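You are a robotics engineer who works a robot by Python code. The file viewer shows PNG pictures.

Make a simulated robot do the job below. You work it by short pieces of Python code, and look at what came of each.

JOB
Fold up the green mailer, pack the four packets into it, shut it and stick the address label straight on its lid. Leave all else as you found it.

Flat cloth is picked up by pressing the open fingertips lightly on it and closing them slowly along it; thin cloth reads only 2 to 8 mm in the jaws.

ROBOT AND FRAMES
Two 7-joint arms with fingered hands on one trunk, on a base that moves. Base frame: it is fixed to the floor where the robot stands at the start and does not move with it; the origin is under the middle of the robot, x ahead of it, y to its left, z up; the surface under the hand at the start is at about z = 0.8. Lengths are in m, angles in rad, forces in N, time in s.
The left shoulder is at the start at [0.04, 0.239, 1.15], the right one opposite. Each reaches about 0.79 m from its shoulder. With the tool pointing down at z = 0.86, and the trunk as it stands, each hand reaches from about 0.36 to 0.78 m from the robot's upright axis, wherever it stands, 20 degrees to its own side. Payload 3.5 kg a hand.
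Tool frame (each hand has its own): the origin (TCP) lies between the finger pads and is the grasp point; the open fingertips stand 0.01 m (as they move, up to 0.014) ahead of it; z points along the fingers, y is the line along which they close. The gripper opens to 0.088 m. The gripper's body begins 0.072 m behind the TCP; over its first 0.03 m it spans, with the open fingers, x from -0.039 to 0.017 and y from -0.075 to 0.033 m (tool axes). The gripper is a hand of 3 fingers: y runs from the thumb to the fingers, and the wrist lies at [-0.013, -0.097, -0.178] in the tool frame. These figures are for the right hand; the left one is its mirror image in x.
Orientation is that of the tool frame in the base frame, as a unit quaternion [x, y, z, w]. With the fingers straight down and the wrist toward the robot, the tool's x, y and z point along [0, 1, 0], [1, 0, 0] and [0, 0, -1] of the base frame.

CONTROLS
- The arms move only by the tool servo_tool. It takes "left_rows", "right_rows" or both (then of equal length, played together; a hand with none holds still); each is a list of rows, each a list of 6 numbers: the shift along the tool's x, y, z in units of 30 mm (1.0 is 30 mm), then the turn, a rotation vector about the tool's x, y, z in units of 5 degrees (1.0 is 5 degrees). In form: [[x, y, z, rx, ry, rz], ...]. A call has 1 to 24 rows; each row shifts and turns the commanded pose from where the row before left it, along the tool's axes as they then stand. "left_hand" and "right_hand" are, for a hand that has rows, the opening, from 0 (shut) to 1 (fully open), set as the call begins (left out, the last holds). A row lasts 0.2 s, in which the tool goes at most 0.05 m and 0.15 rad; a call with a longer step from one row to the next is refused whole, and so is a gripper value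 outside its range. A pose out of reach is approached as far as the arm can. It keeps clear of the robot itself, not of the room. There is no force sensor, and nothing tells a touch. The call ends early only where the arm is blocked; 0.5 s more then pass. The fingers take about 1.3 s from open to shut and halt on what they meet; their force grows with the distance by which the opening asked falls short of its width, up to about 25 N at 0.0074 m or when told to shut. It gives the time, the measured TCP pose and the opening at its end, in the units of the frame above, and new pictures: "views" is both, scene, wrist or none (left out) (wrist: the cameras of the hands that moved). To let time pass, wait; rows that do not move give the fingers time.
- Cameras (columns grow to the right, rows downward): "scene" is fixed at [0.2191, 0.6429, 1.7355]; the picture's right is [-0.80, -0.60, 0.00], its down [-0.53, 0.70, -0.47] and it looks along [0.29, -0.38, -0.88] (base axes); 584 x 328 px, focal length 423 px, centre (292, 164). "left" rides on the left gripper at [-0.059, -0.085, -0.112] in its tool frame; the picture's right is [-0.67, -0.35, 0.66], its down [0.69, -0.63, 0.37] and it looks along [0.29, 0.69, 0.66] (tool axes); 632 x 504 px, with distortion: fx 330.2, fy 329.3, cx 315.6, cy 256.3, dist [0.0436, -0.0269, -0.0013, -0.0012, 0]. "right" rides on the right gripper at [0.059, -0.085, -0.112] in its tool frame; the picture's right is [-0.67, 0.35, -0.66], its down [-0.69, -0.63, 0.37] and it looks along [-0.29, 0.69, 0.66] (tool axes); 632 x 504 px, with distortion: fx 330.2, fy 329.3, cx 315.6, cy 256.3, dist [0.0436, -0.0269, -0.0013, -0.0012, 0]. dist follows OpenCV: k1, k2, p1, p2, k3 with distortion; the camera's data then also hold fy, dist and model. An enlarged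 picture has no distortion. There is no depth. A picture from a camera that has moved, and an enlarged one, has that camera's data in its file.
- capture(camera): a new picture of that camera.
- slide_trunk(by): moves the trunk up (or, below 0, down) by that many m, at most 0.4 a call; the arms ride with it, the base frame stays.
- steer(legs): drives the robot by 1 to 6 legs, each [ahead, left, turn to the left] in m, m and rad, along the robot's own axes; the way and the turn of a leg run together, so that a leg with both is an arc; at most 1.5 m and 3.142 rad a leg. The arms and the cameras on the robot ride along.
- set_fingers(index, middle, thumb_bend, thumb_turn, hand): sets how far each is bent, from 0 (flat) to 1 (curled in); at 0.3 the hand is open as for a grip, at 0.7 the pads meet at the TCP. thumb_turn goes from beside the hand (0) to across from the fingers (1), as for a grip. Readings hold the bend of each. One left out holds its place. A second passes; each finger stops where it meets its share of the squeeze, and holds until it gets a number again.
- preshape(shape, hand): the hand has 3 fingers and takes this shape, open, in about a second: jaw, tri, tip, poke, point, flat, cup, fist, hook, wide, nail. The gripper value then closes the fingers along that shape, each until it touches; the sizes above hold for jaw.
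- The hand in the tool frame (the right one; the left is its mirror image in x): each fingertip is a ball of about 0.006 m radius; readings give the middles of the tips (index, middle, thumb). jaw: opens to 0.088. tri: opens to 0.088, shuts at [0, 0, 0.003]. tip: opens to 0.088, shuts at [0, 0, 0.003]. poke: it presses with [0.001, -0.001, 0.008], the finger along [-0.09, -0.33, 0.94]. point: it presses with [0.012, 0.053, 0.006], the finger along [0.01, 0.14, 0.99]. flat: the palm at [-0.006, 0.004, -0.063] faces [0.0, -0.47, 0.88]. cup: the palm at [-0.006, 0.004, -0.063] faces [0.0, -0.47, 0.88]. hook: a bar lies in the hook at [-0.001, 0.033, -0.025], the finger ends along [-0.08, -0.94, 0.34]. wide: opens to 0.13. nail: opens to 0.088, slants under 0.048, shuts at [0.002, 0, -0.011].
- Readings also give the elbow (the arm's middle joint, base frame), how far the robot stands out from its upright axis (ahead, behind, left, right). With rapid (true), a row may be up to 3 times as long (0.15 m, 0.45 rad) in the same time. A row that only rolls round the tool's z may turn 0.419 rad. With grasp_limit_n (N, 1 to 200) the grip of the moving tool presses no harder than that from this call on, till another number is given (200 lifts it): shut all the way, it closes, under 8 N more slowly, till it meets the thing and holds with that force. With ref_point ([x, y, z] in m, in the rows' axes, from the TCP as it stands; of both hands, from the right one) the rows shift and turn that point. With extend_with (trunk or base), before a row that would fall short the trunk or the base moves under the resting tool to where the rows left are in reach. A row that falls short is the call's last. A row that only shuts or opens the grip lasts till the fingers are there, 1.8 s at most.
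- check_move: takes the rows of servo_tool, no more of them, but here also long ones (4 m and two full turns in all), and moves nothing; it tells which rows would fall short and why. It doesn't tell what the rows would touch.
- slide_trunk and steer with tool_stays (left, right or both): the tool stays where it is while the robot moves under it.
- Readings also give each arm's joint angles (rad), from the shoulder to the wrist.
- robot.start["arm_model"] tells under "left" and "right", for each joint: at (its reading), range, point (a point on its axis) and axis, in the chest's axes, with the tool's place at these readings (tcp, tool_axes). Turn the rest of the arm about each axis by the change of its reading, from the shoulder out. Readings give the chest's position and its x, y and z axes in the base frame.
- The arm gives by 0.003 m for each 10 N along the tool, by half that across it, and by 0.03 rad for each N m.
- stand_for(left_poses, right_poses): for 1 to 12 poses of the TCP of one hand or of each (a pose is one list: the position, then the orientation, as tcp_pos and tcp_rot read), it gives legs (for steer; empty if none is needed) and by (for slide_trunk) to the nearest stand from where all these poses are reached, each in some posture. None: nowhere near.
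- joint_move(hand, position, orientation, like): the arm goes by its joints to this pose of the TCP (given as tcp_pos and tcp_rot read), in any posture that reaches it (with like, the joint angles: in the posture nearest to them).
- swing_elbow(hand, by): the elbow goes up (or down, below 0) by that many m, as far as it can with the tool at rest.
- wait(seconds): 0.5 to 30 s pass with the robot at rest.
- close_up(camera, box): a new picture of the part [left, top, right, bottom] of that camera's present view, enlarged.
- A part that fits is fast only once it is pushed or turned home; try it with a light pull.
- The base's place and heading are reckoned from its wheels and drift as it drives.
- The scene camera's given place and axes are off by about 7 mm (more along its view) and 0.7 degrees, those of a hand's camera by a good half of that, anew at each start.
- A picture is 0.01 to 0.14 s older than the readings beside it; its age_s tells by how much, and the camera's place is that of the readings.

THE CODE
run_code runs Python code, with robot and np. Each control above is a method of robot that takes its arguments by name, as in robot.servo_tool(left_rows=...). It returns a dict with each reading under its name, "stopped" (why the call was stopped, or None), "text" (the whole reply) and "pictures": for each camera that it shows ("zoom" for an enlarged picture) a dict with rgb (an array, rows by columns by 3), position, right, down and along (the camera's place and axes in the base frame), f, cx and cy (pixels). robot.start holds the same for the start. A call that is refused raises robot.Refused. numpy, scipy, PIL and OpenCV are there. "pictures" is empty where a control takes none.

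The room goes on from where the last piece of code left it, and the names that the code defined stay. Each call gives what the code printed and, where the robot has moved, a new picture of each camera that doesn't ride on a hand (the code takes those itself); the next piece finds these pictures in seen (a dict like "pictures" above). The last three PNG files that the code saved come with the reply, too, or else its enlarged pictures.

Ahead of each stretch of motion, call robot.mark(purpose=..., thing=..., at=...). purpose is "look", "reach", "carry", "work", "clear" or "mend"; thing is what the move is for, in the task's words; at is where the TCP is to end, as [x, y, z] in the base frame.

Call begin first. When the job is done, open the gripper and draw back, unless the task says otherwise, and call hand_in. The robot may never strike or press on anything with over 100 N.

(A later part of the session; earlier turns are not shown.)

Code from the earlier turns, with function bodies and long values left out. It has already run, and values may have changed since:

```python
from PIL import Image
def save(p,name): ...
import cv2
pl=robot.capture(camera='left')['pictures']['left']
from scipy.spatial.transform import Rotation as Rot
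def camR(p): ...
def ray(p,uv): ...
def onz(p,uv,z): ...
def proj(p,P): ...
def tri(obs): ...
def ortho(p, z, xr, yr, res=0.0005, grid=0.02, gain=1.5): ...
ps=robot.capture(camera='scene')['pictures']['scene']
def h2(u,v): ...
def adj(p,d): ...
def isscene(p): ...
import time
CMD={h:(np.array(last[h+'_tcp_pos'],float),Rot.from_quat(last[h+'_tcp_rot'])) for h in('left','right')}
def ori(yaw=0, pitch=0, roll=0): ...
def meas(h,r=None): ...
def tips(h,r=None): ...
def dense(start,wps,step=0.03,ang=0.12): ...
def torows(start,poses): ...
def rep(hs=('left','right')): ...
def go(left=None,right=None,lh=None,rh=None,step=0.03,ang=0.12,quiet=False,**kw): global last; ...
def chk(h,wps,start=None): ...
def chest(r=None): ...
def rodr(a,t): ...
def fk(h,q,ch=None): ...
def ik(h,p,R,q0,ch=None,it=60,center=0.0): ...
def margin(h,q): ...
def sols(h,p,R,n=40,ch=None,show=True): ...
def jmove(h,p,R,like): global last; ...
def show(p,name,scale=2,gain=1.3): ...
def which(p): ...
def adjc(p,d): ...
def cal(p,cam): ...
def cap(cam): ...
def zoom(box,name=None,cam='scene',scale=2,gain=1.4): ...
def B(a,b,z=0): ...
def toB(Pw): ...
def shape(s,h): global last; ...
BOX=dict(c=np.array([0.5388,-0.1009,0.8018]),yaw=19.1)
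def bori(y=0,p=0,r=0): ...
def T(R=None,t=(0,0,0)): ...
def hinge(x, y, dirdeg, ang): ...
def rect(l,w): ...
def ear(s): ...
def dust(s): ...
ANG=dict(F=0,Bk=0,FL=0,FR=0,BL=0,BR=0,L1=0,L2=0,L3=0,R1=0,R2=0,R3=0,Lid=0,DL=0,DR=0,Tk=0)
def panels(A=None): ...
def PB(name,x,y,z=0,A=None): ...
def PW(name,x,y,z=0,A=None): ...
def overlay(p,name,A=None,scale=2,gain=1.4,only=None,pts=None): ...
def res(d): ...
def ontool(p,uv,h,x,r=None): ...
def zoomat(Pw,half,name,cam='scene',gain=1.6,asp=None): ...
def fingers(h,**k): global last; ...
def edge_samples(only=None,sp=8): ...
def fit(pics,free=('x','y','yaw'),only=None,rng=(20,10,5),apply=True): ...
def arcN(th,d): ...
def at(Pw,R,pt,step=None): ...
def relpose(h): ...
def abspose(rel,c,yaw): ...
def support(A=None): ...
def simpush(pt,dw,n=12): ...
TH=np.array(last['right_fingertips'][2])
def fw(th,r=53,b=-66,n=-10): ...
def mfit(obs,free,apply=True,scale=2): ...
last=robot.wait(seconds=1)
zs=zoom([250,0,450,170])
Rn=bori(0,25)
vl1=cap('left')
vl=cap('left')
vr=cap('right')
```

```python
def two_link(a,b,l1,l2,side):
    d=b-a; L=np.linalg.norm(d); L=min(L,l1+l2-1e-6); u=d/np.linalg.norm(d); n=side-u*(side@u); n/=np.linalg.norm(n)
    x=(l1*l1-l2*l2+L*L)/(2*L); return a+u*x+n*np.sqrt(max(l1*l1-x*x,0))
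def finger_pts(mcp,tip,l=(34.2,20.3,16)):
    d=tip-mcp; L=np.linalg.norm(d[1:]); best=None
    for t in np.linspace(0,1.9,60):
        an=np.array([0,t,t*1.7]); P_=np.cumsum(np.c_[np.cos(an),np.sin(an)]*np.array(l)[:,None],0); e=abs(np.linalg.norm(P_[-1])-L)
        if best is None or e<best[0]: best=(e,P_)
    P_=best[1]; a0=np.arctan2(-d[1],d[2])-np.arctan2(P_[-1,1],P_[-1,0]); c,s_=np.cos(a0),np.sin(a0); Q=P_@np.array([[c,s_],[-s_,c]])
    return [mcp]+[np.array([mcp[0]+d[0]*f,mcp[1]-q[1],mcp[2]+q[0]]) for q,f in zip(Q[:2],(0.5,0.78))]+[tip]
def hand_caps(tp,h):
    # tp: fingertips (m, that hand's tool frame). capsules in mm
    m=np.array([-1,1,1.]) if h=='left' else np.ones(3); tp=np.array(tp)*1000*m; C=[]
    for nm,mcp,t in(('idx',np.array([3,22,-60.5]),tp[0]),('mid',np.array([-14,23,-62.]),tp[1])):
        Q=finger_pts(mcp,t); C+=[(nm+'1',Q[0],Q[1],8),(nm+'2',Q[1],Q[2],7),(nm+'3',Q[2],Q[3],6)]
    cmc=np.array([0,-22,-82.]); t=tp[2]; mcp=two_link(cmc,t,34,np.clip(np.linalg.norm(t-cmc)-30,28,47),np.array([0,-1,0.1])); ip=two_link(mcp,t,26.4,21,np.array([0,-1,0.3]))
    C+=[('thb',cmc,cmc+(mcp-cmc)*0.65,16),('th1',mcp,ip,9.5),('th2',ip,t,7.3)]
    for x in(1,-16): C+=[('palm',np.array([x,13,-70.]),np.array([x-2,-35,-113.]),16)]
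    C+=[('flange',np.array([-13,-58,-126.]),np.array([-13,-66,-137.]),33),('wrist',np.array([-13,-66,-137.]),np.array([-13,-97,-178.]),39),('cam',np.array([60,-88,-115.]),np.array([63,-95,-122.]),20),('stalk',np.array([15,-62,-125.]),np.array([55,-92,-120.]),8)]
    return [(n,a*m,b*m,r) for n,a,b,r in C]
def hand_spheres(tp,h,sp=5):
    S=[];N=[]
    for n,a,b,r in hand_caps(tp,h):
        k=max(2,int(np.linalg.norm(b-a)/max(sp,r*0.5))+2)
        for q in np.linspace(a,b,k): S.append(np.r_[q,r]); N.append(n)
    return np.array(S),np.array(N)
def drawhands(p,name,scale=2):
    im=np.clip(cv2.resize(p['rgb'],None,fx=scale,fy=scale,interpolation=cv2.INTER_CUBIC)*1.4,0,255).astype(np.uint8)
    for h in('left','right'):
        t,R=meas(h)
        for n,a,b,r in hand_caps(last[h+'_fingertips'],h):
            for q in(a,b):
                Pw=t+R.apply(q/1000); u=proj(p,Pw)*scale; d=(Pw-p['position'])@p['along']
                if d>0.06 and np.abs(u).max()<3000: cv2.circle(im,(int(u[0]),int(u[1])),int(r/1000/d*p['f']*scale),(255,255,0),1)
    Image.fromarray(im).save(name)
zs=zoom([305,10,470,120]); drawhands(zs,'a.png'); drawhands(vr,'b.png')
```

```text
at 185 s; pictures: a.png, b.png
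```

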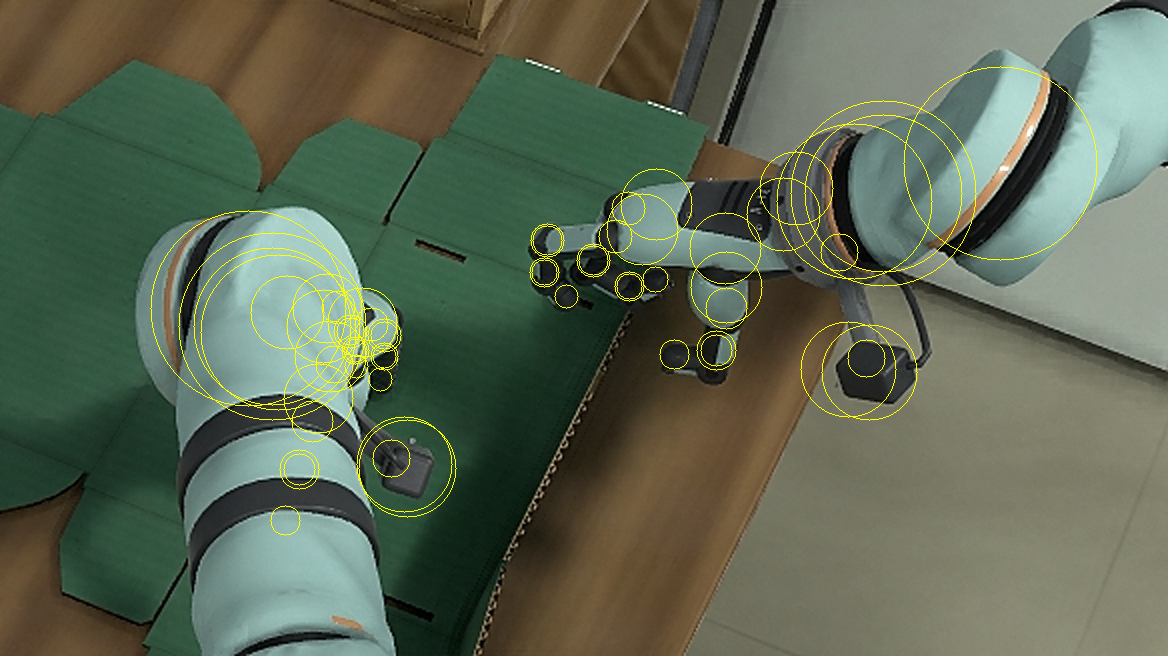

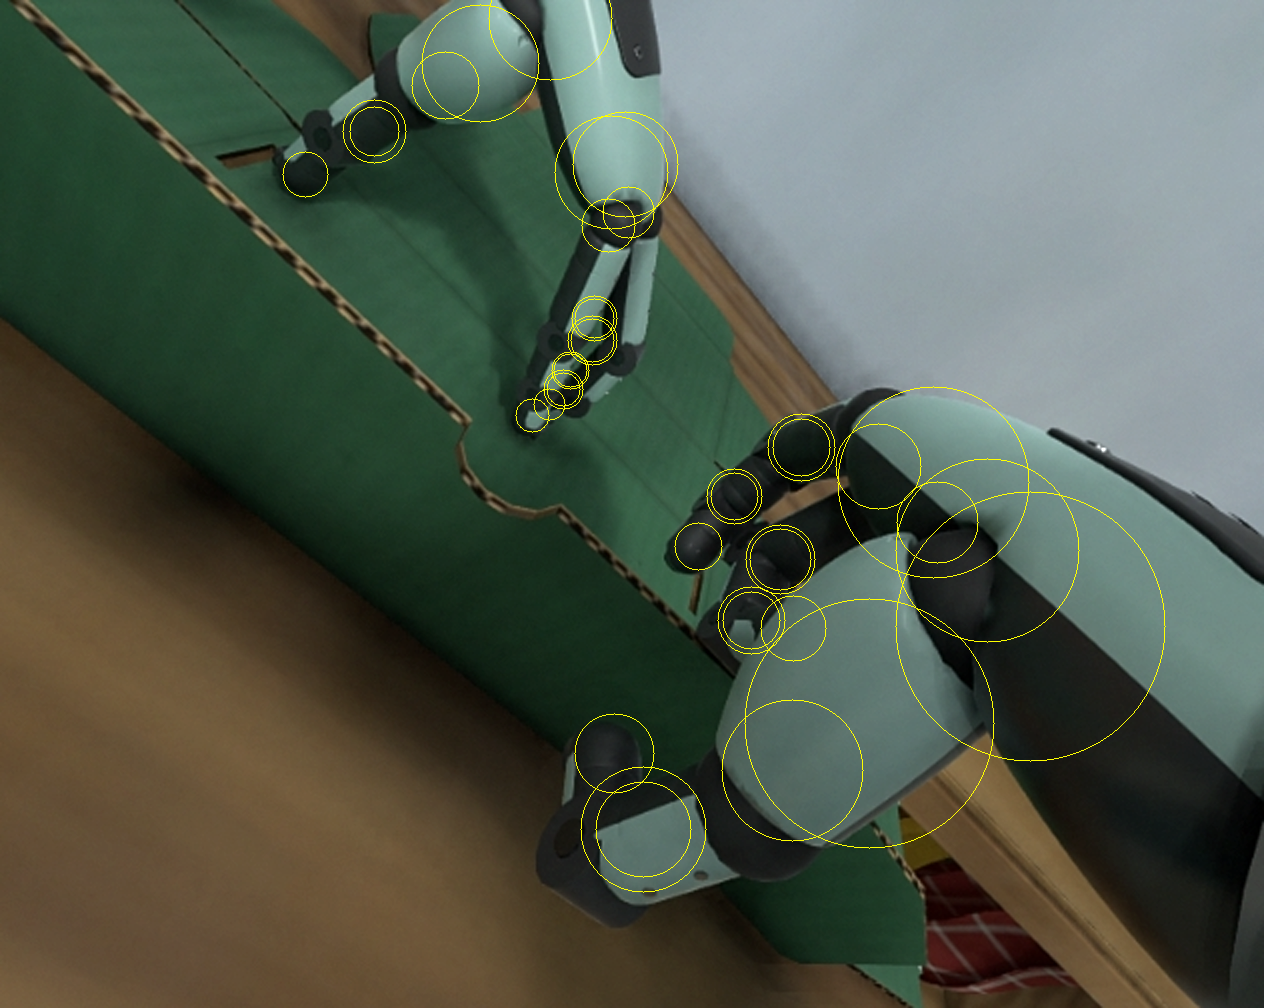

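```python
_hc=hand_caps
def hand_caps(tp,h):
    m=np.array([-1,1,1.]) if h=='left' else np.ones(3); tp=np.array(tp)*1000*m; C=[]
    for nm,mcp,t in(('idx',np.array([3,22,-60.5]),tp[0]),('mid',np.array([-14,23,-62.]),tp[1])):
        Q=finger_pts(mcp,t,(35,21,16)); C+=[(nm+'1',Q[0],Q[1],8),(nm+'2',Q[1],Q[2],7),(nm+'3',Q[2],Q[3],6)]
    cmc=np.array([0,-23,-76.]); t=tp[2]; mcp=two_link(cmc,t,34,np.clip(np.linalg.norm(t-cmc)-28,28,47),np.array([0,-1,0.1])); ip=two_link(mcp,t,26.4,21,np.array([0,-1,0.3]))
    C+=[('thb',cmc,cmc+(mcp-cmc)*0.62,15.5),('th1',mcp,ip,9.5),('th2',ip,t,7.3)]
    for x in(1,-14): C+=[('palm',np.array([x,12,-71.]),np.array([x-3,-35,-110.]),15)]
    C+=[('flange',np.array([-13,-58,-126.]),np.array([-13,-66,-137.]),32),('wrist',np.array([-13,-72,-145.]),np.array([-13,-80,-156.]),37),('wrist',np.array([-13,-97,-178.]),np.array([-13,-98,-179.]),47),('cam',np.array([61,-89,-117.]),np.array([63,-96,-123.]),17),('stalk',np.array([15,-62,-125.]),np.array([55,-92,-120.]),7)]
    return [(n,a*m,b*m,r) for n,a,b,r in C]
def polydist(xy,poly):
    A=np.array(poly,float); E=np.roll(A,-1,0)-A; D=xy[:,None]-A[None]; t=np.clip((D*E).sum(2)/(E*E).sum(1),0,1)
    d=np.linalg.norm(D-t[...,None]*E,axis=2).min(1)
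    y=xy[:,1:2]; cond=(A[:,1]>y)!=((A+E)[:,1]>y); xi=A[:,0]+(y-A[:,1])*E[:,0]/np.where(E[:,1]==0,1e-9,E[:,1])
    d[((cond&(xy[:,0:1]<xi)).sum(1)%2)==1]=0; return d
def boxS(S,pose):
    Pw=pose[0]+pose[1].apply(S[:,:3]/1000); return toB(Pw),Pw
def clear(SN,pose,A=None,Pn=None,skip=(),top=3,table=True):
    S,N=SN; Q,Pw=boxS(S,pose); Pn=Pn or panels(A); out=[]
    for k,(M,poly) in Pn.items():
        L=(Q-M[:3,3])@M[:3,:3]; d=np.hypot(polydist(L[:,:2],poly),np.maximum(np.abs(L[:,2]+1.4)-1.4,0))-S[:,3]
        for (n_,k_) in skip:
            if k_==k: d=np.where(np.char.startswith(N,n_),99,d)
        i=d.argmin(); out.append((float(d[i]),str(N[i]),k))
    if table:
        dx=np.maximum(0.355-0.146*Pw[:,1]-Pw[:,0],0); dy=np.maximum(-0.345+0.146*(Pw[:,0]-0.45)-Pw[:,1],0)
        d=np.sqrt((dx*1000)**2+(dy*1000)**2+np.maximum(Q[:,2]+3,0)**2)-S[:,3]
        for (n_,k_) in skip:
            if k_=='table': d=np.where(np.char.startswith(N,n_),99,d)
        i=d.argmin(); out.append((float(d[i]),str(N[i]),'table'))
    out.sort(); return [(round(a,1),b,c) for a,b,c in out[:top]]
def hh(SNa,pa,SNb,pb):
    Qa,_=boxS(SNa[0],pa); Qb,_=boxS(SNb[0],pb); d=np.linalg.norm(Qa[:,None]-Qb[None],axis=2)-SNa[0][:,3:4]-SNb[0][None,:,3]
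    i,j=np.unravel_index(d.argmin(),d.shape); return round(float(d[i,j]),1),str(SNa[1][i]),str(SNb[1][j])
def mir(tp): return np.array(tp)*[-1,1,1]
JAW=np.array([[0.0056,0.0499,0.0016],[-0.0094,0.0503,0.0033],[-0.0006,-0.0499,0.0013]])
WIDE=np.array([[0.0053,0.0696,-0.0125],[-0.009,0.0705,-0.0101],[0,-0.07,-0.0125]])
POINT=np.array([[0.012,0.052,0.0],[-0.008,-0.003,-0.039],[0.008,-0.001,-0.033]])
POKE=np.array([[0.001,0.001,0.003],[-0.008,-0.003,-0.039],[0.008,-0.001,-0.033]])
SHUT=np.array([[0.005,0.006,0.003],[-0.009,0.006,0.003],[0,-0.007,0.003]])
FLAT=np.array([[0.01,0.087,-0.028],[-0.014,0.089,-0.029],[0.035,-0.005,-0.03]])
SJL=hand_spheres(mir(JAW),'left'); SJR=hand_spheres(JAW,'right')
# right holder leaning toward me: how far can the back wall come?
for a0,b0,lean,yw in [(-35,-45,20,90),(-38,-45,30,90),(-38,-50,35,90),(-38,-50,30,80),(-38,-100,30,90)]:
    pose=(B(a0,b0,10),bori(yw,0,-lean))
    print(a0,b0,lean,yw,[(th,clear(SJR,pose,dict(Bk=th),skip=[('idx3','base'),('mid3','base'),('th2','base'),('th2','R1'),('idx','table'),('mid','table'),('th2','table')],top=2)) for th in(115,125,135)])
```

```text
-35 -45 20 90 [(115, [(1.1, 'thb', 'F'), (14.9, 'idx2', 'base')]), (125, [(-3.0, 'wrist', 'Lid'), (-2.6, 'wrist', 'Tk')]), (135, [(-29.8, 'flange', 'DR'), (-29.5, 'flange', 'Lid')])]
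-38 -45 30 90 [(115, [(-12.6, 'thb', 'F'), (13.0, 'idx2', 'base')]), (125, [(-12.6, 'thb', 'F'), (13.0, 'idx2', 'base')]), (135, [(-12.6, 'thb', 'F'), (-9.8, 'wrist', 'Tk')])]
-38 -50 35 90 [(115, [(-15.5, 'thb', 'F'), (11.9, 'idx2', 'base')]), (125, [(-15.5, 'thb', 'F'), (11.9, 'idx2', 'base')]), (135, [(-15.5, 'thb', 'F'), (2.0, 'wrist', 'Tk')])]
-38 -50 30 80 [(115, [(-14.7, 'thb', 'F'), (12.9, 'th1', 'FR')]), (125, [(-14.7, 'thb', 'F'), (12.9, 'th1', 'FR')]), (135, [(-14.7, 'thb', 'F'), (-8.4, 'wrist', 'Tk')])]
-38 -100 30 90 [(115, [(-10.5, 'thb', 'FR'), (-7.2, 'palm', 'F')]), (125, [(-10.5, 'thb', 'FR'), (-7.2, 'palm', 'F')]), (135, [(-10.5, 'thb', 'FR'), (-7.2, 'palm', 'F')])]
at 185 s; pictures: none, as the robot has not moved
```

```python
SH={'JAW':JAW,'WIDE':WIDE,'POINT':POINT,'FLAT':FLAT,'POKE':POKE}
SPH={(k,h):hand_spheres(mir(v) if h=='left' else v,h,8) for k,v in SH.items() for h in('left','right')}
from scipy.optimize import minimize
def wristB(pose,h): return toB(pose[0]+pose[1].apply([0.013 if h=='left' else -0.013,-0.097,-0.178]))
def search(shape_,th,rr=57,bb=95,n=250,wa=0.06,seed=0):
    Pn=panels(dict(Bk=th)); tip=mir(SH[shape_])[0]; SN=SPH[(shape_,'left')]; Pw=B(*PB('Bk',rr,bb,-9,dict(Bk=th))); rs=np.random.RandomState(seed)
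    def f(e):
        pose=at(Pw,bori(*e),tip); c=clear(SN,pose,Pn=Pn,skip=[('idx3','Bk'),('idx3','BL'),('idx3','Lid')],top=1)[0][0]
        return -min(c,6)+wa*max(wristB(pose,'left')[0]-90,0)
    E=rs.uniform([-180,-60,-120],[30,90,120],(n,3)); sc=[f(e) for e in E]; out=[]
    for i in np.argsort(sc)[:3]:
        s=minimize(f,E[i],method='Nelder-Mead',options=dict(maxfev=120,initial_simplex=E[i]+np.r_[np.zeros((1,3)),15*np.eye(3)])); out.append((s.fun,s.x))
    out.sort(key=lambda o:o[0]); e=out[0][1]; pose=at(Pw,bori(*e),tip)
    print(shape_,th,e.round(),clear(SN,pose,Pn=Pn,skip=[('idx3','Bk'),('idx3','BL'),('idx3','Lid')],top=2),'wrist',wristB(pose,'left').round())
t0=time.time()
for sh in('JAW','WIDE','POINT','FLAT'):
    for th in(35,50,90,130): search(sh,th)
print(time.time()-t0)
```

```text
JAW 35 [-33. -20. -92.] [(5.8, 'palm', 'table'), (5.8, 'idx2', 'Bk')] wrist [ 93. 325.  53.]
JAW 50 [-33. -13. -87.] [(6.1, 'palm', 'BL'), (6.1, 'idx3', 'DL')] wrist [ 85. 325.  62.]
JAW 90 [-44.  13. -60.] [(6.4, 'idx3', 'DL'), (6.9, 'mid3', 'Bk')] wrist [ 73. 325.  94.]
JAW 130 [-61. -20.   6.] [(7.3, 'th1', 'DL'), (10.2, 'mid3', 'Bk')] wrist [  0. 162. 270.]
WIDE 35 [ -55.  -27. -103.] [(5.9, 'palm', 'BL'), (5.9, 'wrist', 'table')] wrist [144. 328.  50.]
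WIDE 50 [-50. -10. -90.] [(6.0, 'idx1', 'BL'), (6.0, 'wrist', 'table')] wrist [127. 330.  50.]
WIDE 90 [-51.   8. -59.] [(6.0, 'idx3', 'DL'), (6.1, 'mid3', 'Bk')] wrist [ 81. 326. 104.]
WIDE 130 [-61. -20.   6.] [(7.1, 'idx3', 'DL'), (9.3, 'mid3', 'Bk')] wrist [-10. 183. 263.]
POINT 35 [-118.  -15.   40.] [(0.2, 'idx2', 'Bk'), (4.9, 'idx2', 'Lid')] wrist [ 80. 231. 211.]
POINT 50 [-136.  -41.   37.] [(0.2, 'idx2', 'Bk'), (0.4, 'th1', 'DL')] wrist [ 57. 164. 255.]
POINT 90 [ -9. -48. -68.] [(5.5, 'idx2', 'BL'), (5.6, 'idx2', 'Bk')] wrist [ 36. 277. 198.]
POINT 130 [-33. -51.  40.] [(7.4, 'idx3', 'DL'), (7.5, 'cam', 'Tk')] wrist [  4.   2. 261.]
FLAT 35 [-20. -29.   3.] [(-0.1, 'mid3', 'DL'), (-0.1, 'mid2', 'BL')] wrist [ 39. 139. 246.]
FLAT 50 [-11. -24.   8.] [(-0.2, 'mid3', 'BL'), (-0.2, 'mid2', 'DL')] wrist [  5. 117. 251.]
FLAT 90 [-136.   -2.   59.] [(6.0, 'idx2', 'Bk'), (6.0, 'idx2', 'BL')] wrist [124. 304. 161.]
FLAT 130 [-136.  -36.   37.] [(7.0, 'idx3', 'DL'), (11.1, 'idx2', 'Bk')] wrist [ 37. 196. 266.]
44.09549069404602
at 185 s; pictures: none, as the robot has not moved
```

```python
def opt_path(keys,e0,SN,tip,posf,Af,skip,h='left',extra=None,cmax=7,ws=0.004,wrist=None):
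    out=[]; e=np.array(e0,float)
    for k in keys:
        Pn=panels(Af(k)); Pw=posf(k); Rprev=bori(*e)
        def f(x):
            R=bori(*x); pose=at(Pw,R,tip); c=clear(SN,pose,Pn=Pn,skip=skip,top=2)
            v=-min(c[0][0],cmax)-0.3*min(c[1][0],cmax)+ws*np.degrees((Rprev.inv()*R).magnitude())**2
            if wrist: v+=wrist(wristB(pose,h))
            if extra: v+=extra(pose,k)
            return v
        s=minimize(f,e,method='Nelder-Mead',options=dict(maxfev=160,initial_simplex=e+np.r_[np.zeros((1,3)),10*np.eye(3)])); e=s.x
        pose=at(Pw,bori(*e),tip); out.append((k,e.copy(),pose))
        print(k,e.round(),clear(SN,pose,Pn=Pn,skip=skip,top=2),'wrist',wristB(pose,h).round())
    return out
def ikpath(h,poses,q0=None,show=True):
    q=np.array(q0 if q0 is not None else last[h+'_joint angles']); res=[]
    for p,R in [w[:2] for w in poses]:
        q,e,pts=ik(h,np.array(p),R,q,center=0.05,it=45); res.append(q)
        if show: print('  q',q.round(2),'e %.3f m %.2f'%(e,margin(h,q).min()),'elb',pts[3].round(2))
    return res
IXL=mir(JAW)[0]
skipB=[('idx3','Bk'),('idx3','BL'),('idx3','Lid'),('mid3','Bk')]
pathB=opt_path([33,45,60,75,90,105,120,135,150],(-33,-20,-92),SPH[('JAW','left')],IXL,lambda th:B(*PB('Bk',57,94,-9,dict(Bk=th))),lambda th:dict(Bk=th),skipB,wrist=lambda w:0.05*max(w[0]-80,0)+0.1*max(65-w[2],0))
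ikpath('left',[(B(100,44,40),bori(-90,0,30))]+[o[2] for o in pathB])
def flipped(pose,th):
    # hand pose as seen from the base when the base is raised by th about the back crease
    hp=B(65.5,0,0); ax=B(0,1000,0)-B(0,0,0); Rr=Rot.from_rotvec(-ax*np.radians(th)); return hp+Rr.apply(pose[0]-hp),Rr*pose[1]
for a0,lean in[(100,30),(100,40),(105,35),(95,45)]:
    pose=(B(a0,44,10),bori(-90,0,lean))
    print(a0,lean,wristB(pose,'left').round(),[(th,clear(SJL,flipped(pose,th),dict(Bk=th),skip=[('idx','Bk'),('mid','Bk'),('th2','Bk'),('th2','BL')],top=1,table=False)) for th in(60,70,80,90)])
```

```text
33 [-34. -26. -91.] [(5.6, 'idx2', 'Bk'), (5.6, 'palm', 'BL')] wrist [102. 322.  68.]
45 [-38. -27. -96.] [(6.9, 'idx3', 'DL'), (7.0, 'palm', 'BL')] wrist [105. 324.  69.]
60 [-34. -22. -87.] [(7.0, 'palm', 'BL'), (7.0, 'idx3', 'DL')] wrist [ 88. 322.  92.]
75 [-37. -12. -87.] [(7.0, 'mid3', 'BL'), (7.8, 'idx3', 'DL')] wrist [ 80. 326.  72.]
90 [-40.  -2. -83.] [(7.0, 'mid3', 'BL'), (7.8, 'idx3', 'DL')] wrist [ 80. 327.  65.]
105 [-46.   5. -78.] [(6.7, 'mid3', 'BL'), (7.6, 'mid2', 'Bk')] wrist [ 87. 325.  65.]
120 [-51.  15. -68.] [(7.0, 'mid3', 'BL'), (7.7, 'mid2', 'Bk')] wrist [ 80. 324.  65.]
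135 [-60.  16. -53.] [(7.0, 'mid3', 'BL'), (7.0, 'th2', 'L2')] wrist [ 80. 316.  96.]
150 [-69.  11. -39.] [(6.9, 'mid3', 'BL'), (7.0, 'th2', 'L3')] wrist [ 80. 297. 134.]
  q [ 1.27  0.44 -1.17  1.23  1.18 -0.79 -0.24] e 0.000 m 0.84 elb [0.35 0.27 1.04]
  q [ 0.97  0.38 -0.63  0.63  2.6  -1.28  0.54] e 0.000 m 0.26 elb [0.31 0.29 0.97]
  q [ 0.95  0.33 -0.45  0.6   2.51 -1.41  0.64] e 0.000 m 0.36 elb [0.31 0.28 0.97]
  q [ 0.84  0.38 -0.42  0.91  2.29 -1.28  0.66] e 0.000 m 0.57 elb [0.28 0.3  0.95]
  q [ 0.79  0.31 -0.26  0.88  2.3  -1.39  0.47] e 0.000 m 0.56 elb [0.27 0.29 0.93]
  q [ 0.79  0.25 -0.15  0.85  2.28 -1.52  0.31] e 0.000 m 0.58 elb [0.27 0.28 0.93]
  q [ 0.82  0.22 -0.08  0.78  2.27 -1.68  0.18] e 0.000 m 0.59 elb [0.28 0.27 0.93]
  q [ 0.79  0.19 -0.03  0.84  2.2  -1.71 -0.01] e 0.000 m 0.59 elb [0.27 0.26 0.93]
  q [ 0.78  0.22 -0.08  0.98  2.07 -1.73 -0.07] e 0.000 m 0.62 elb [0.27 0.27 0.92]
  q [ 0.8   0.26 -0.17  1.08  1.95 -1.77 -0.04] e 0.000 m 0.66 elb [0.27 0.28 0.93]
100 30 [ 22. 141. 171.] [(60, [(-37.0, 'wrist', 'FL')]), (70, [(-32.0, 'flange', 'FL')]), (80, [(-28.9, 'flange', 'FL')]), (90, [(-17.6, 'flange', 'base')])]
100 40 [ -4. 141. 155.] [(60, [(-36.7, 'wrist', 'FL')]), (70, [(-31.6, 'wrist', 'FL')]), (80, [(-18.8, 'flange', 'base')]), (90, [(-15.5, 'thb', 'base')])]
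105 35 [ 14. 141. 163.] [(60, [(-36.4, 'wrist', 'FL')]), (70, [(-33.1, 'wrist', 'FL')]), (80, [(-32.0, 'flange', 'base')]), (90, [(-15.5, 'thb', 'base')])]
95 45 [-22. 141. 145.] [(60, [(-34.1, 'wrist', 'FL')]), (70, [(-24.5, 'flange', 'base')]), (80, [(-15.5, 'thb', 'base')]), (90, [(-9.5, 'th1', 'base')])]
at 185 s; pictures: none, as the robot has not moved
```

```python
for a0,lean,yw in[(100,-30,-90),(100,-40,-90),(105,-35,-90),(95,-45,-90),(100,-35,-75),(100,-45,-75)]:
    pose=(B(a0,44,10),bori(yw,0,lean))
    print(a0,lean,yw,wristB(pose,'left').round(),[(th,clear(SJL,flipped(pose,th),dict(Bk=th),skip=[(f,k) for f in('idx','mid','th2','th1') for k in('Bk','BL','Lid')],top=1,table=False)) for th in(60,70,80,90)])
    ikpath('left',[pose])
```

```text
100 -30 -90 [200. 141. 158.] [(60, [(25.0, 'idx3', 'base')]), (70, [(14.9, 'cam', 'FL')]), (80, [(-10.9, 'cam', 'FL')]), (90, [(-13.1, 'cam', 'FL')])]
  q [ 1.39  0.06 -0.93  0.14  2.46 -1.75 -0.54] e 0.101 m 0.11 elb [0.35 0.15 1.06]
100 -40 -90 [224. 141. 138.] [(60, [(25.0, 'th1', 'DL')]), (70, [(25.0, 'th1', 'DL')]), (80, [(11.8, 'cam', 'FL')]), (90, [(-13.5, 'cam', 'FL')])]
  q [ 1.37  0.07 -0.93  0.14  2.59 -1.9  -0.4 ] e 0.126 m 0.11 elb [0.35 0.16 1.05]
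105 -35 -90 [218. 141. 148.] [(60, [(22.4, 'th2', 'DL')]), (70, [(22.4, 'th2', 'DL')]), (80, [(5.2, 'cam', 'FL')]), (90, [(-15.8, 'cam', 'FL')])]
  q [ 1.38  0.07 -0.93  0.14  2.52 -1.83 -0.47] e 0.118 m 0.11 elb [0.35 0.16 1.05]
95 -45 -90 [230. 141. 127.] [(60, [(21.6, 'idx3', 'base')]), (70, [(21.3, 'idx3', 'base')]), (80, [(18.4, 'cam', 'FL')]), (90, [(-7.5, 'cam', 'FL')])]
  q [ 1.36  0.07 -0.94  0.14  2.66 -1.96 -0.33] e 0.133 m 0.11 elb [0.34 0.16 1.05]
100 -35 -75 [184. 167. 148.] [(60, [(15.7, 'th2', 'base')]), (70, [(2.4, 'cam', 'FL')]), (80, [(-17.0, 'cam', 'FL')]), (90, [(-12.9, 'cam', 'FL')])]
  q [ 1.37  0.08 -0.91  0.14  2.46 -1.59 -0.43] e 0.081 m 0.11 elb [0.35 0.16 1.05]
100 -45 -75 [205. 173. 127.] [(60, [(15.5, 'th2', 'base')]), (70, [(15.5, 'th2', 'base')]), (80, [(0.2, 'cam', 'FL')]), (90, [(-17.0, 'cam', 'FL')])]
  q [ 1.33  0.09 -0.91  0.14  2.6  -1.73 -0.32] e 0.105 m 0.11 elb [0.34 0.17 1.04]
at 185 s; pictures: none, as the robot has not moved
```

```python
def chest_shift(dx,dy=0):
    t,R=chest(); return (t+[dx,dy,0],R)
def ikpath(h,poses,q0=None,show=True,ch=None):
    q=np.array(q0 if q0 is not None else last[h+'_joint angles']); res=[]
    for p,R in [w[:2] for w in poses]:
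        q,e,pts=ik(h,np.array(p),R,q,ch=ch,center=0.05,it=45); res.append(q)
        if show: print('  q',q.round(2),'e %.3f m %.2f'%(e,margin(h,q).min()),'elb',pts[3].round(2))
    return res
ch=chest_shift(0.11)
for a0,b0,lean,yw in[(100,100,-20,-90),(100,105,-28,-90),(102,110,-25,-90),(102,115,-30,-90)]:
    pose=(B(a0,b0,10),bori(yw,0,lean))
    print(a0,b0,lean,yw,wristB(pose,'left').round(),[(th,clear(SJL,flipped(pose,th),dict(Bk=th),skip=[(f,k) for f in('idx','mid','th2','th1') for k in('Bk','BL','Lid','DL')],top=1,table=False)) for th in(70,80,90)])
    ikpath('left',[pose],ch=ch)
print('pusher'); ikpath('left',[o[2] for o in pathB][::2],ch=ch)
print('right'); ikpath('right',[(B(-70,-20,48),bori(0,10)),(B(40,-20,146),bori(0,-35)),(B(-35,-45,10),bori(90,0,-25)),(B(0,-230,10),bori(90,20,0))],ch=ch)
print(onz(cal(pl,'left'),(535,396),0.0),onz(cal(pl,'left'),(432,350),0.5))
print(onz(cal(ps,'scene'),[(372,270),(400,222),(425,205)],0.2))
```

```text
100 100 -20 -90 [173. 197. 173.] [(70, [(12.9, 'cam', 'FL')]), (80, [(4.0, 'cam', 'FL')]), (90, [(-0.8, 'stalk', 'FL')])]
  q [ 1.12  0.51 -0.98  1.14  2.15 -1.38 -0.3 ] e 0.000 m 0.71 elb [0.44 0.31 1.02]
100 105 -28 -90 [195. 202. 161.] [(70, [(24.9, 'idx3', 'base')]), (80, [(12.8, 'cam', 'FL')]), (90, [(9.4, 'cam', 'FL')])]
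  q [ 1.14  0.45 -0.95  0.97  2.3  -1.53 -0.3 ] e 0.000 m 0.56 elb [0.44 0.29 1.01]
102 110 -25 -90 [189. 207. 166.] [(70, [(26.6, 'idx3', 'base')]), (80, [(15.5, 'cam', 'FL')]), (90, [(14.4, 'cam', 'FL')])]
  q [ 1.13  0.49 -0.96  1.04  2.26 -1.48 -0.31] e 0.000 m 0.61 elb [0.44 0.3  1.02]
102 115 -30 -90 [202. 212. 158.] [(70, [(26.9, 'idx3', 'base')]), (80, [(24.8, 'cam', 'FL')]), (90, [(19.2, 'cam', 'FL')])]
  q [ 1.14  0.45 -0.94  0.93  2.35 -1.58 -0.31] e 0.000 m 0.52 elb [0.44 0.29 1.01]
pusher
  q [ 0.64  0.67 -0.77  1.41  2.46 -0.85  0.61] e 0.000 m 0.40 elb [0.34 0.39 0.94]
  q [ 0.6   0.7  -0.72  1.55  2.32 -0.84  0.67] e 0.000 m 0.54 elb [0.32 0.4  0.94]
  q [ 0.47  0.54 -0.5   1.5   2.37 -1.09  0.29] e 0.000 m 0.49 elb [0.29 0.37 0.9 ]
  q [ 0.44  0.46 -0.41  1.49  2.31 -1.29 -0.  ] e 0.000 m 0.55 elb [0.29 0.35 0.89]
  q [ 0.56  0.58 -0.53  1.67  2.01 -1.35  0.06] e 0.000 m 0.84 elb [0.32 0.37 0.92]
right
  q [ 0.17  0.5  -0.63  2.51  0.52 -1.88  1.27] e 0.000 m 0.00 elb [ 0.2  -0.37  0.87]
  q [ 1.15  0.58 -0.66  1.69  2.22 -2.63  1.96] e 0.000 m 0.23 elb [ 0.44 -0.33  1.04]
  q [ 0.18  0.15 -0.    2.13  1.56 -2.1  -0.79] e 0.000 m 0.38 elb [ 0.2  -0.28  0.85]
  q [ 0.6   0.71 -0.02  1.1   2.52 -2.34 -0.82] e 0.000 m 0.34 elb [ 0.33 -0.42  0.95]
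[0.2941 0.6239 0.    ] [0.364  0.6585 0.5   ]
[[ 0.2165  0.155   0.2   ]
 [ 0.2283 -0.0698  0.2   ]
 [ 0.185  -0.1917  0.2   ]]
at 185 s; pictures: none, as the robot has not moved
```

```python
cN=np.array([0.475,-0.102,0.8018]); yN=8.0
def BN(a,b,z=0): return cN+Rot.from_euler('z',yN,degrees=True).apply(np.array([a,b,z],float)/1000)
pg=B(*PB('F',48,25,-1.4)); print(toB(pg))
robot.mark(purpose='reach',thing='front wall of the green mailer',at=pg.tolist())
go(left=[(CMD['left'][0]+[0,0,0.022],CMD['left'][1],0.012),(BN(102,112,36),ori(yN-90,0,-25))],right=[(pg+[0,0,0.028],bori(0,15),0.015)])
shape('jaw','right')
go(right=[(pg+[0,0,0.014],bori(0,15)),(pg,bori(0,15))],rh=0.4)
go(right=[(pg,bori(0,15))],rh=0.0,grasp_limit_n=15)
print(last['right_fingertips'])
vr=cap('right'); overlay(vr,'a.png'); vl=cap('left'); overlay(vl,'b.png')
```

```text
[-71.7958 -25.      47.6059]
left tcp [0.5613 0.0229 0.8374] err mm [ 0.9 -0.2 -0.4] ang [0.1 0.  0.2] w 0.082 bend [0.31, 0.3, 0.34, 0.97]
right tcp [ 0.4625 -0.1313  0.8786] err mm [0.6 0.7 1.2] ang [-0. -0.  0.] w 0.0434 bend [0.57, 0.93, 0.38, 1.0]
None [[0.0041, 0.048, 0.0033], [-0.0088, 0.046, 0.0018], [0.0008, -0.05, 0.003]] [0.31, 0.33, 0.33, 0.97] 0.0843
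right tcp [ 0.4619 -0.1307  0.8495] err mm [-0.   1.3  0.1] ang [-0.1  0.2 -0.1] w 0.0455 bend [0.5, 0.5, 0.48, 0.99]
right tcp [ 0.4619 -0.1308  0.8497] err mm [-0.   1.2  0.3] ang [-0.1  0.2 -0.1] w 0.0 bend [0.7, 0.71, 0.68, 1.0]
[[0.0047, 0.0026, 0.0033], [-0.0098, 0.0043, 0.0031], [0.0001, -0.0085, 0.0023]]
at 198 s; pictures: scene, a.png, b.png
```

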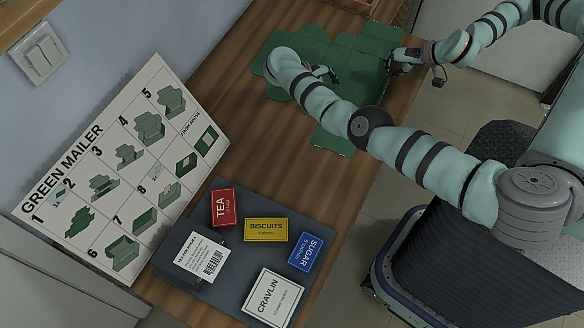

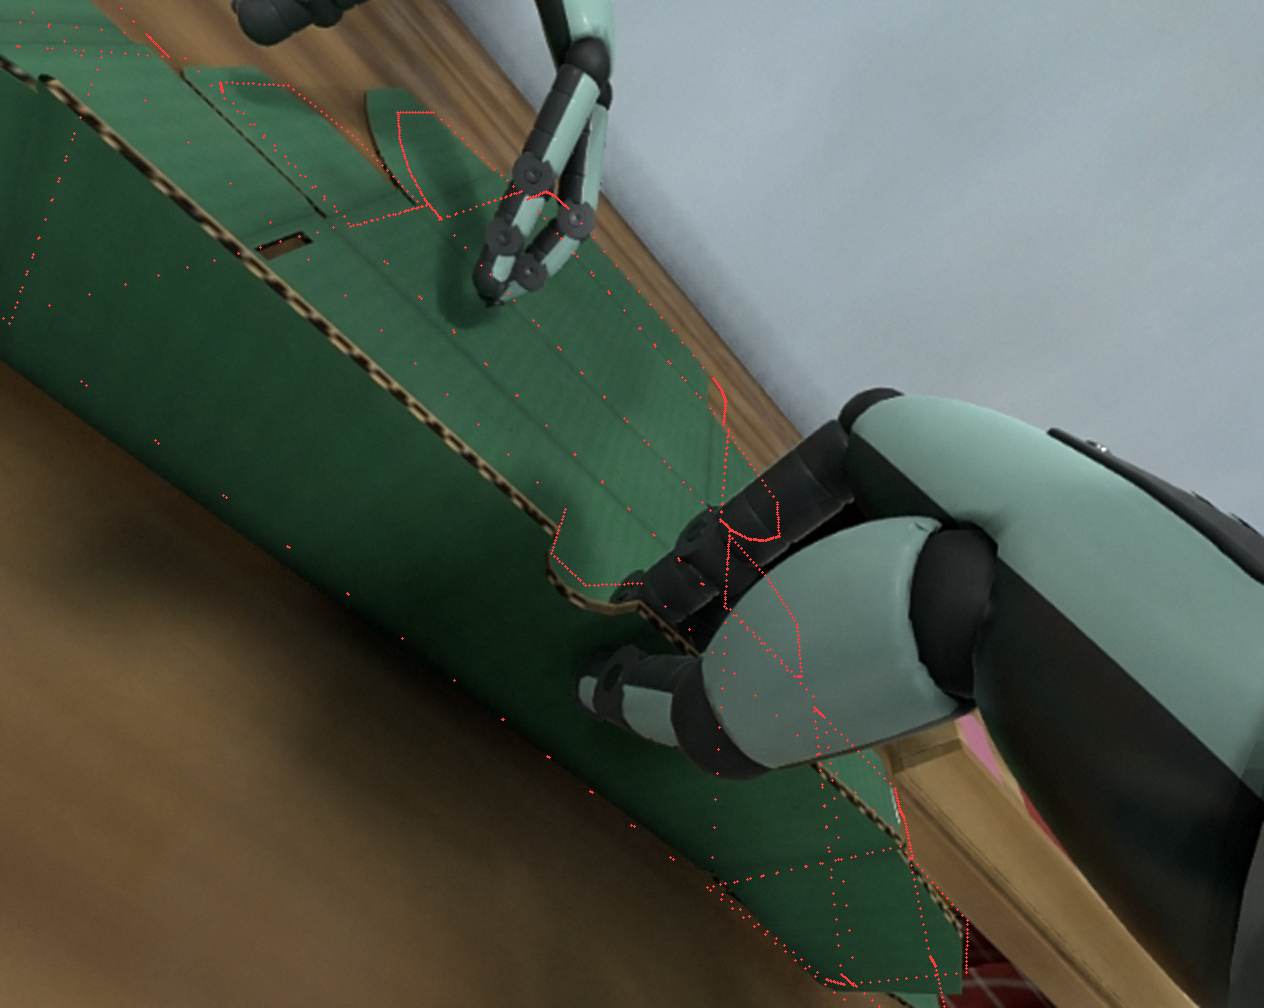

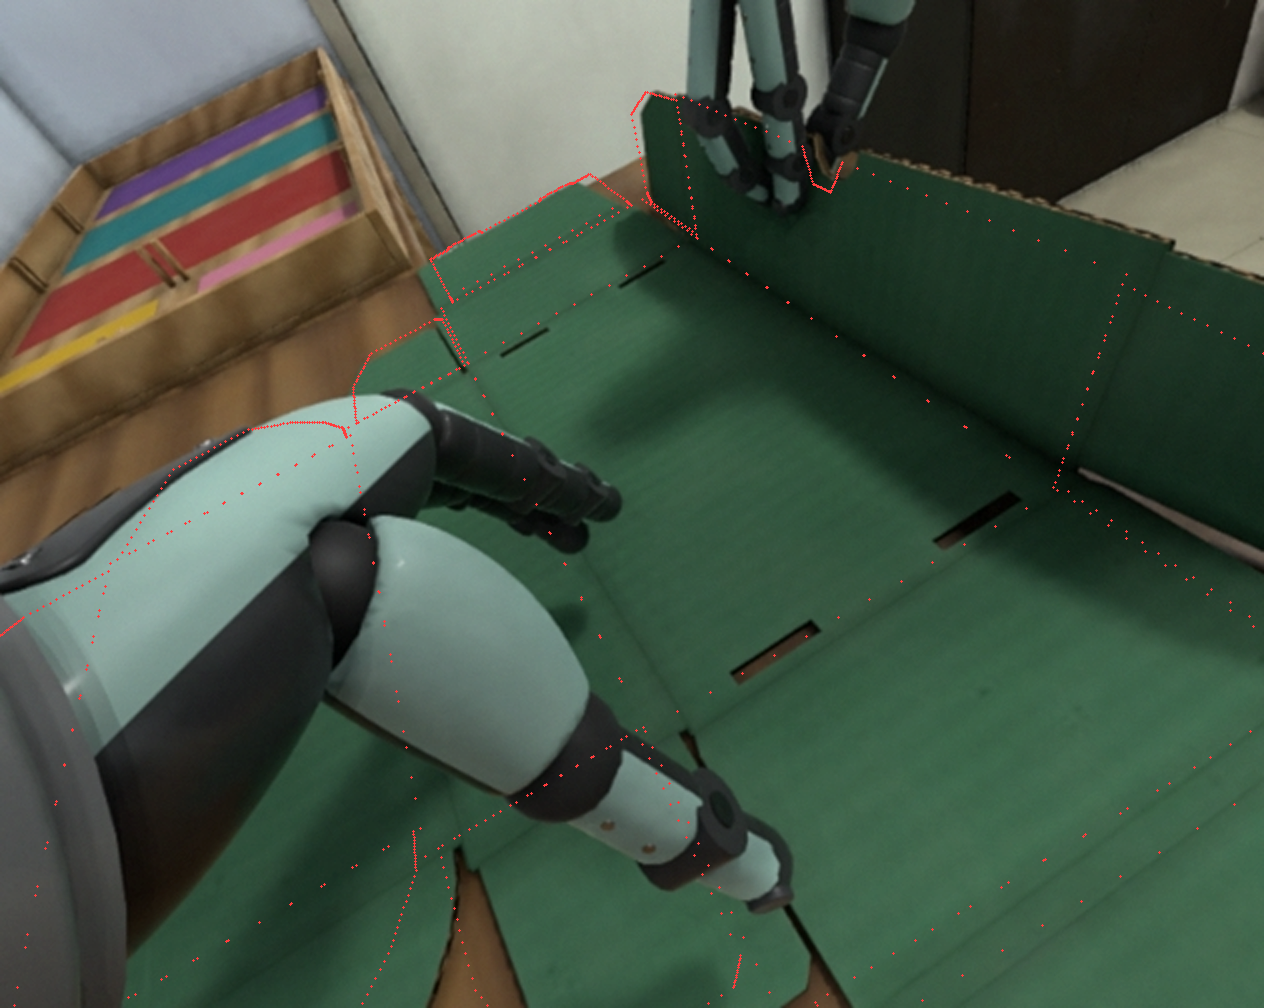

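```python
BOX['yaw']+=2.5; BOX['c'][:2]+=[-0.0025,0.003]
mfit([(vl,'base',(-47.1,102.3),(1011,491)),(vl,'base',(-20.5,102.3),(933,541)),(vl,'base',(20.5,102.3),(811,620)),(vl,'base',(47.1,102.3),(730,674)),(vl,'base',(-47.3,-104.5),(664,262)),(vl,'base',(47.3,-104.5),(501,356)),(vl,'base',(65.5,-109.6),(464,371)),(vl,'base',(65.5,109.6),(684,732)),(vl,'F',(63.7,-108.3),(1170,245)),(vr,'F',(63.7,-108.3),(50,75)),(vr,'F',(63.7,11),(640,600))],('x','y','yaw','F'))
rel=relpose('right'); w=abspose(rel,cN,yN)
robot.mark(purpose='carry',thing='green mailer',at=w[0].tolist())
go(right=[w+(0.012,)])
BOX['c']=cN.copy(); BOX['yaw']=yN
vr=cap('right'); vl=cap('left'); zs=zoom([260,0,460,170])
fit([zs],('x','y','yaw'),only=['L1','L3','Lid','DL','DR','Tk','BR','BL','R3'],apply=False)
overlay(vl,'a.png'); overlay(zs,'b.png')
```

```text
{'x': -1.3, 'y': -0.6, 'yaw': 0.8, 'F': 82.2} res mm 1.1
right tcp [ 0.408 -0.135  0.849] err mm [-1.   0.5 -0.4] ang [ 0.1  0.  -0.2] w 0.0 bend [0.7, 0.71, 0.68, 1.0]
fit {'x': np.float64(1.69), 'y': np.float64(0.09), 'yaw': np.float64(1.6)} n [84] med 0.47
at 203 s; pictures: scene, a.png, b.png
```

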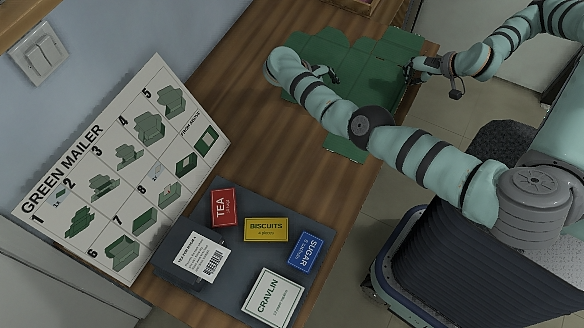

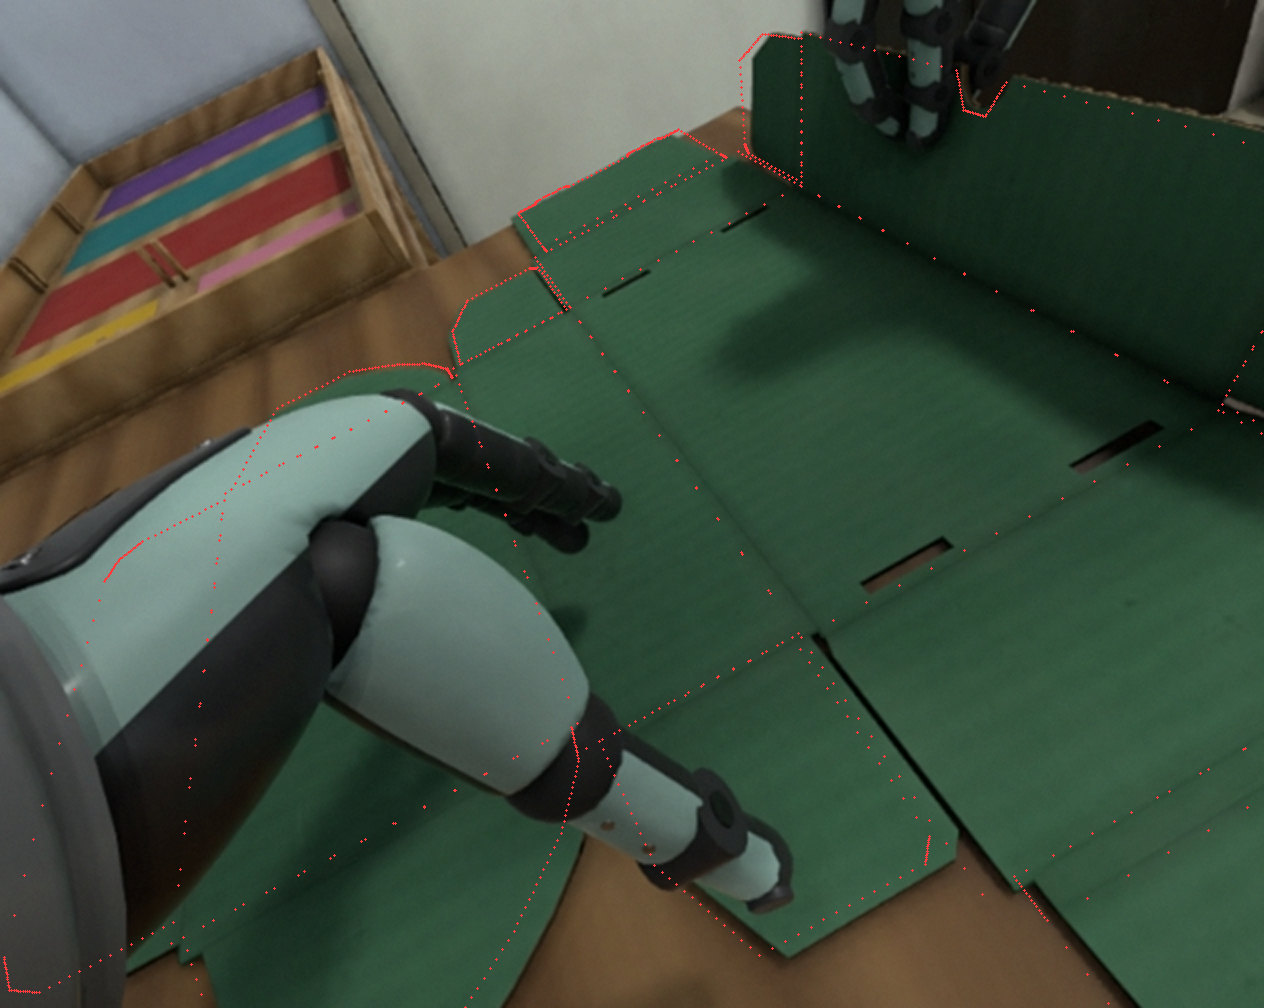

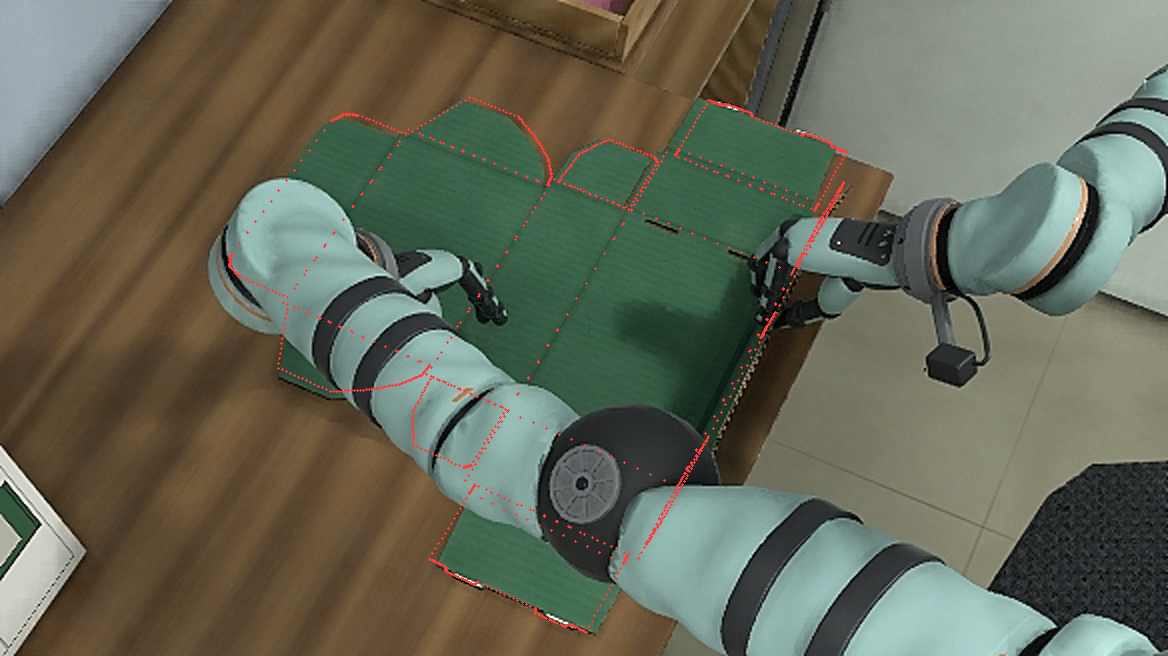

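```python
BOX['c'][:2]=[0.4762,-0.1012]; BOX['yaw']=9.6
g0=toB(CMD['right'][0]); print(g0)
def flipPose(th,pitch):
    t=np.radians(th); d=np.array([g0[0]-65.5,g0[2]+1]); a=65.5+d[0]*np.cos(t)+d[1]*np.sin(t); z=-1-d[0]*np.sin(t)+d[1]*np.cos(t)
    return (B(a,g0[1],z),ori(yawR,pitch))
yawR=np.degrees(np.arctan2(*CMD['right'][1].apply([0,1,0])[1::-1])); print(yawR)
pit=lambda th:15-0.65*th
r=chk('right',[flipPose(th,pit(th)) for th in(20,40,60,82)])
robot.mark(purpose='work',thing='back wall of the green mailer',at=flipPose(82,pit(82))[0].tolist())
go(left=[(B(97,104,20),bori(-90,1.2,-25),0.012),(B(97,104,6.5),bori(-90,1.2,-25),0.006)])
print(toB(tips('left')))
go(right=[flipPose(th,pit(th)) for th in(3,7,12,18,24,30,36)])
def overlay_flip(p,name,th):
    hp=B(65.5,0,-1); ax=B(0,1000,0)-B(0,0,0); Rr=Rot.from_rotvec(-ax*np.radians(th)); q=dict(p); q['position']=hp+Rr.apply(p['position']-hp)
    for k in('right','down','along'): q[k]=Rr.apply(p[k])
    overlay(q,name,dict(Bk=th))
vl=cap('left'); overlay_flip(vl,'a.png',36); zs=zoom([260,0,460,170]); overlay_flip(zs,'b.png',36)
```

```text
[-71.9942 -22.6466  47.6059]
4.690003584353079
every row is in reach
right fingertips at the last pose, as now bent (base frame): [[0.573, -0.104, 0.94], [0.576, -0.118, 0.939], [0.567, -0.109, 0.947]]
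left tcp [0.557  0.0185 0.8127] err mm [2.5 1.  4.4] ang [-1.1 -0.4  0.1] w 0.0807 bend [0.31, 0.31, 0.34, 0.97]
[[ 94.3768  56.7782  12.7793]
 [104.82    55.197    8.0202]
 [ 97.7785 154.3345   7.1491]]
right tcp [ 0.4629 -0.1274  0.9221] err mm [-0.2 -1.   1.2] ang [-0.2  0.1 -0. ] w 0.0 bend [0.7, 0.7, 0.68, 1.0]
at 212 s; pictures: scene, a.png, b.png
```

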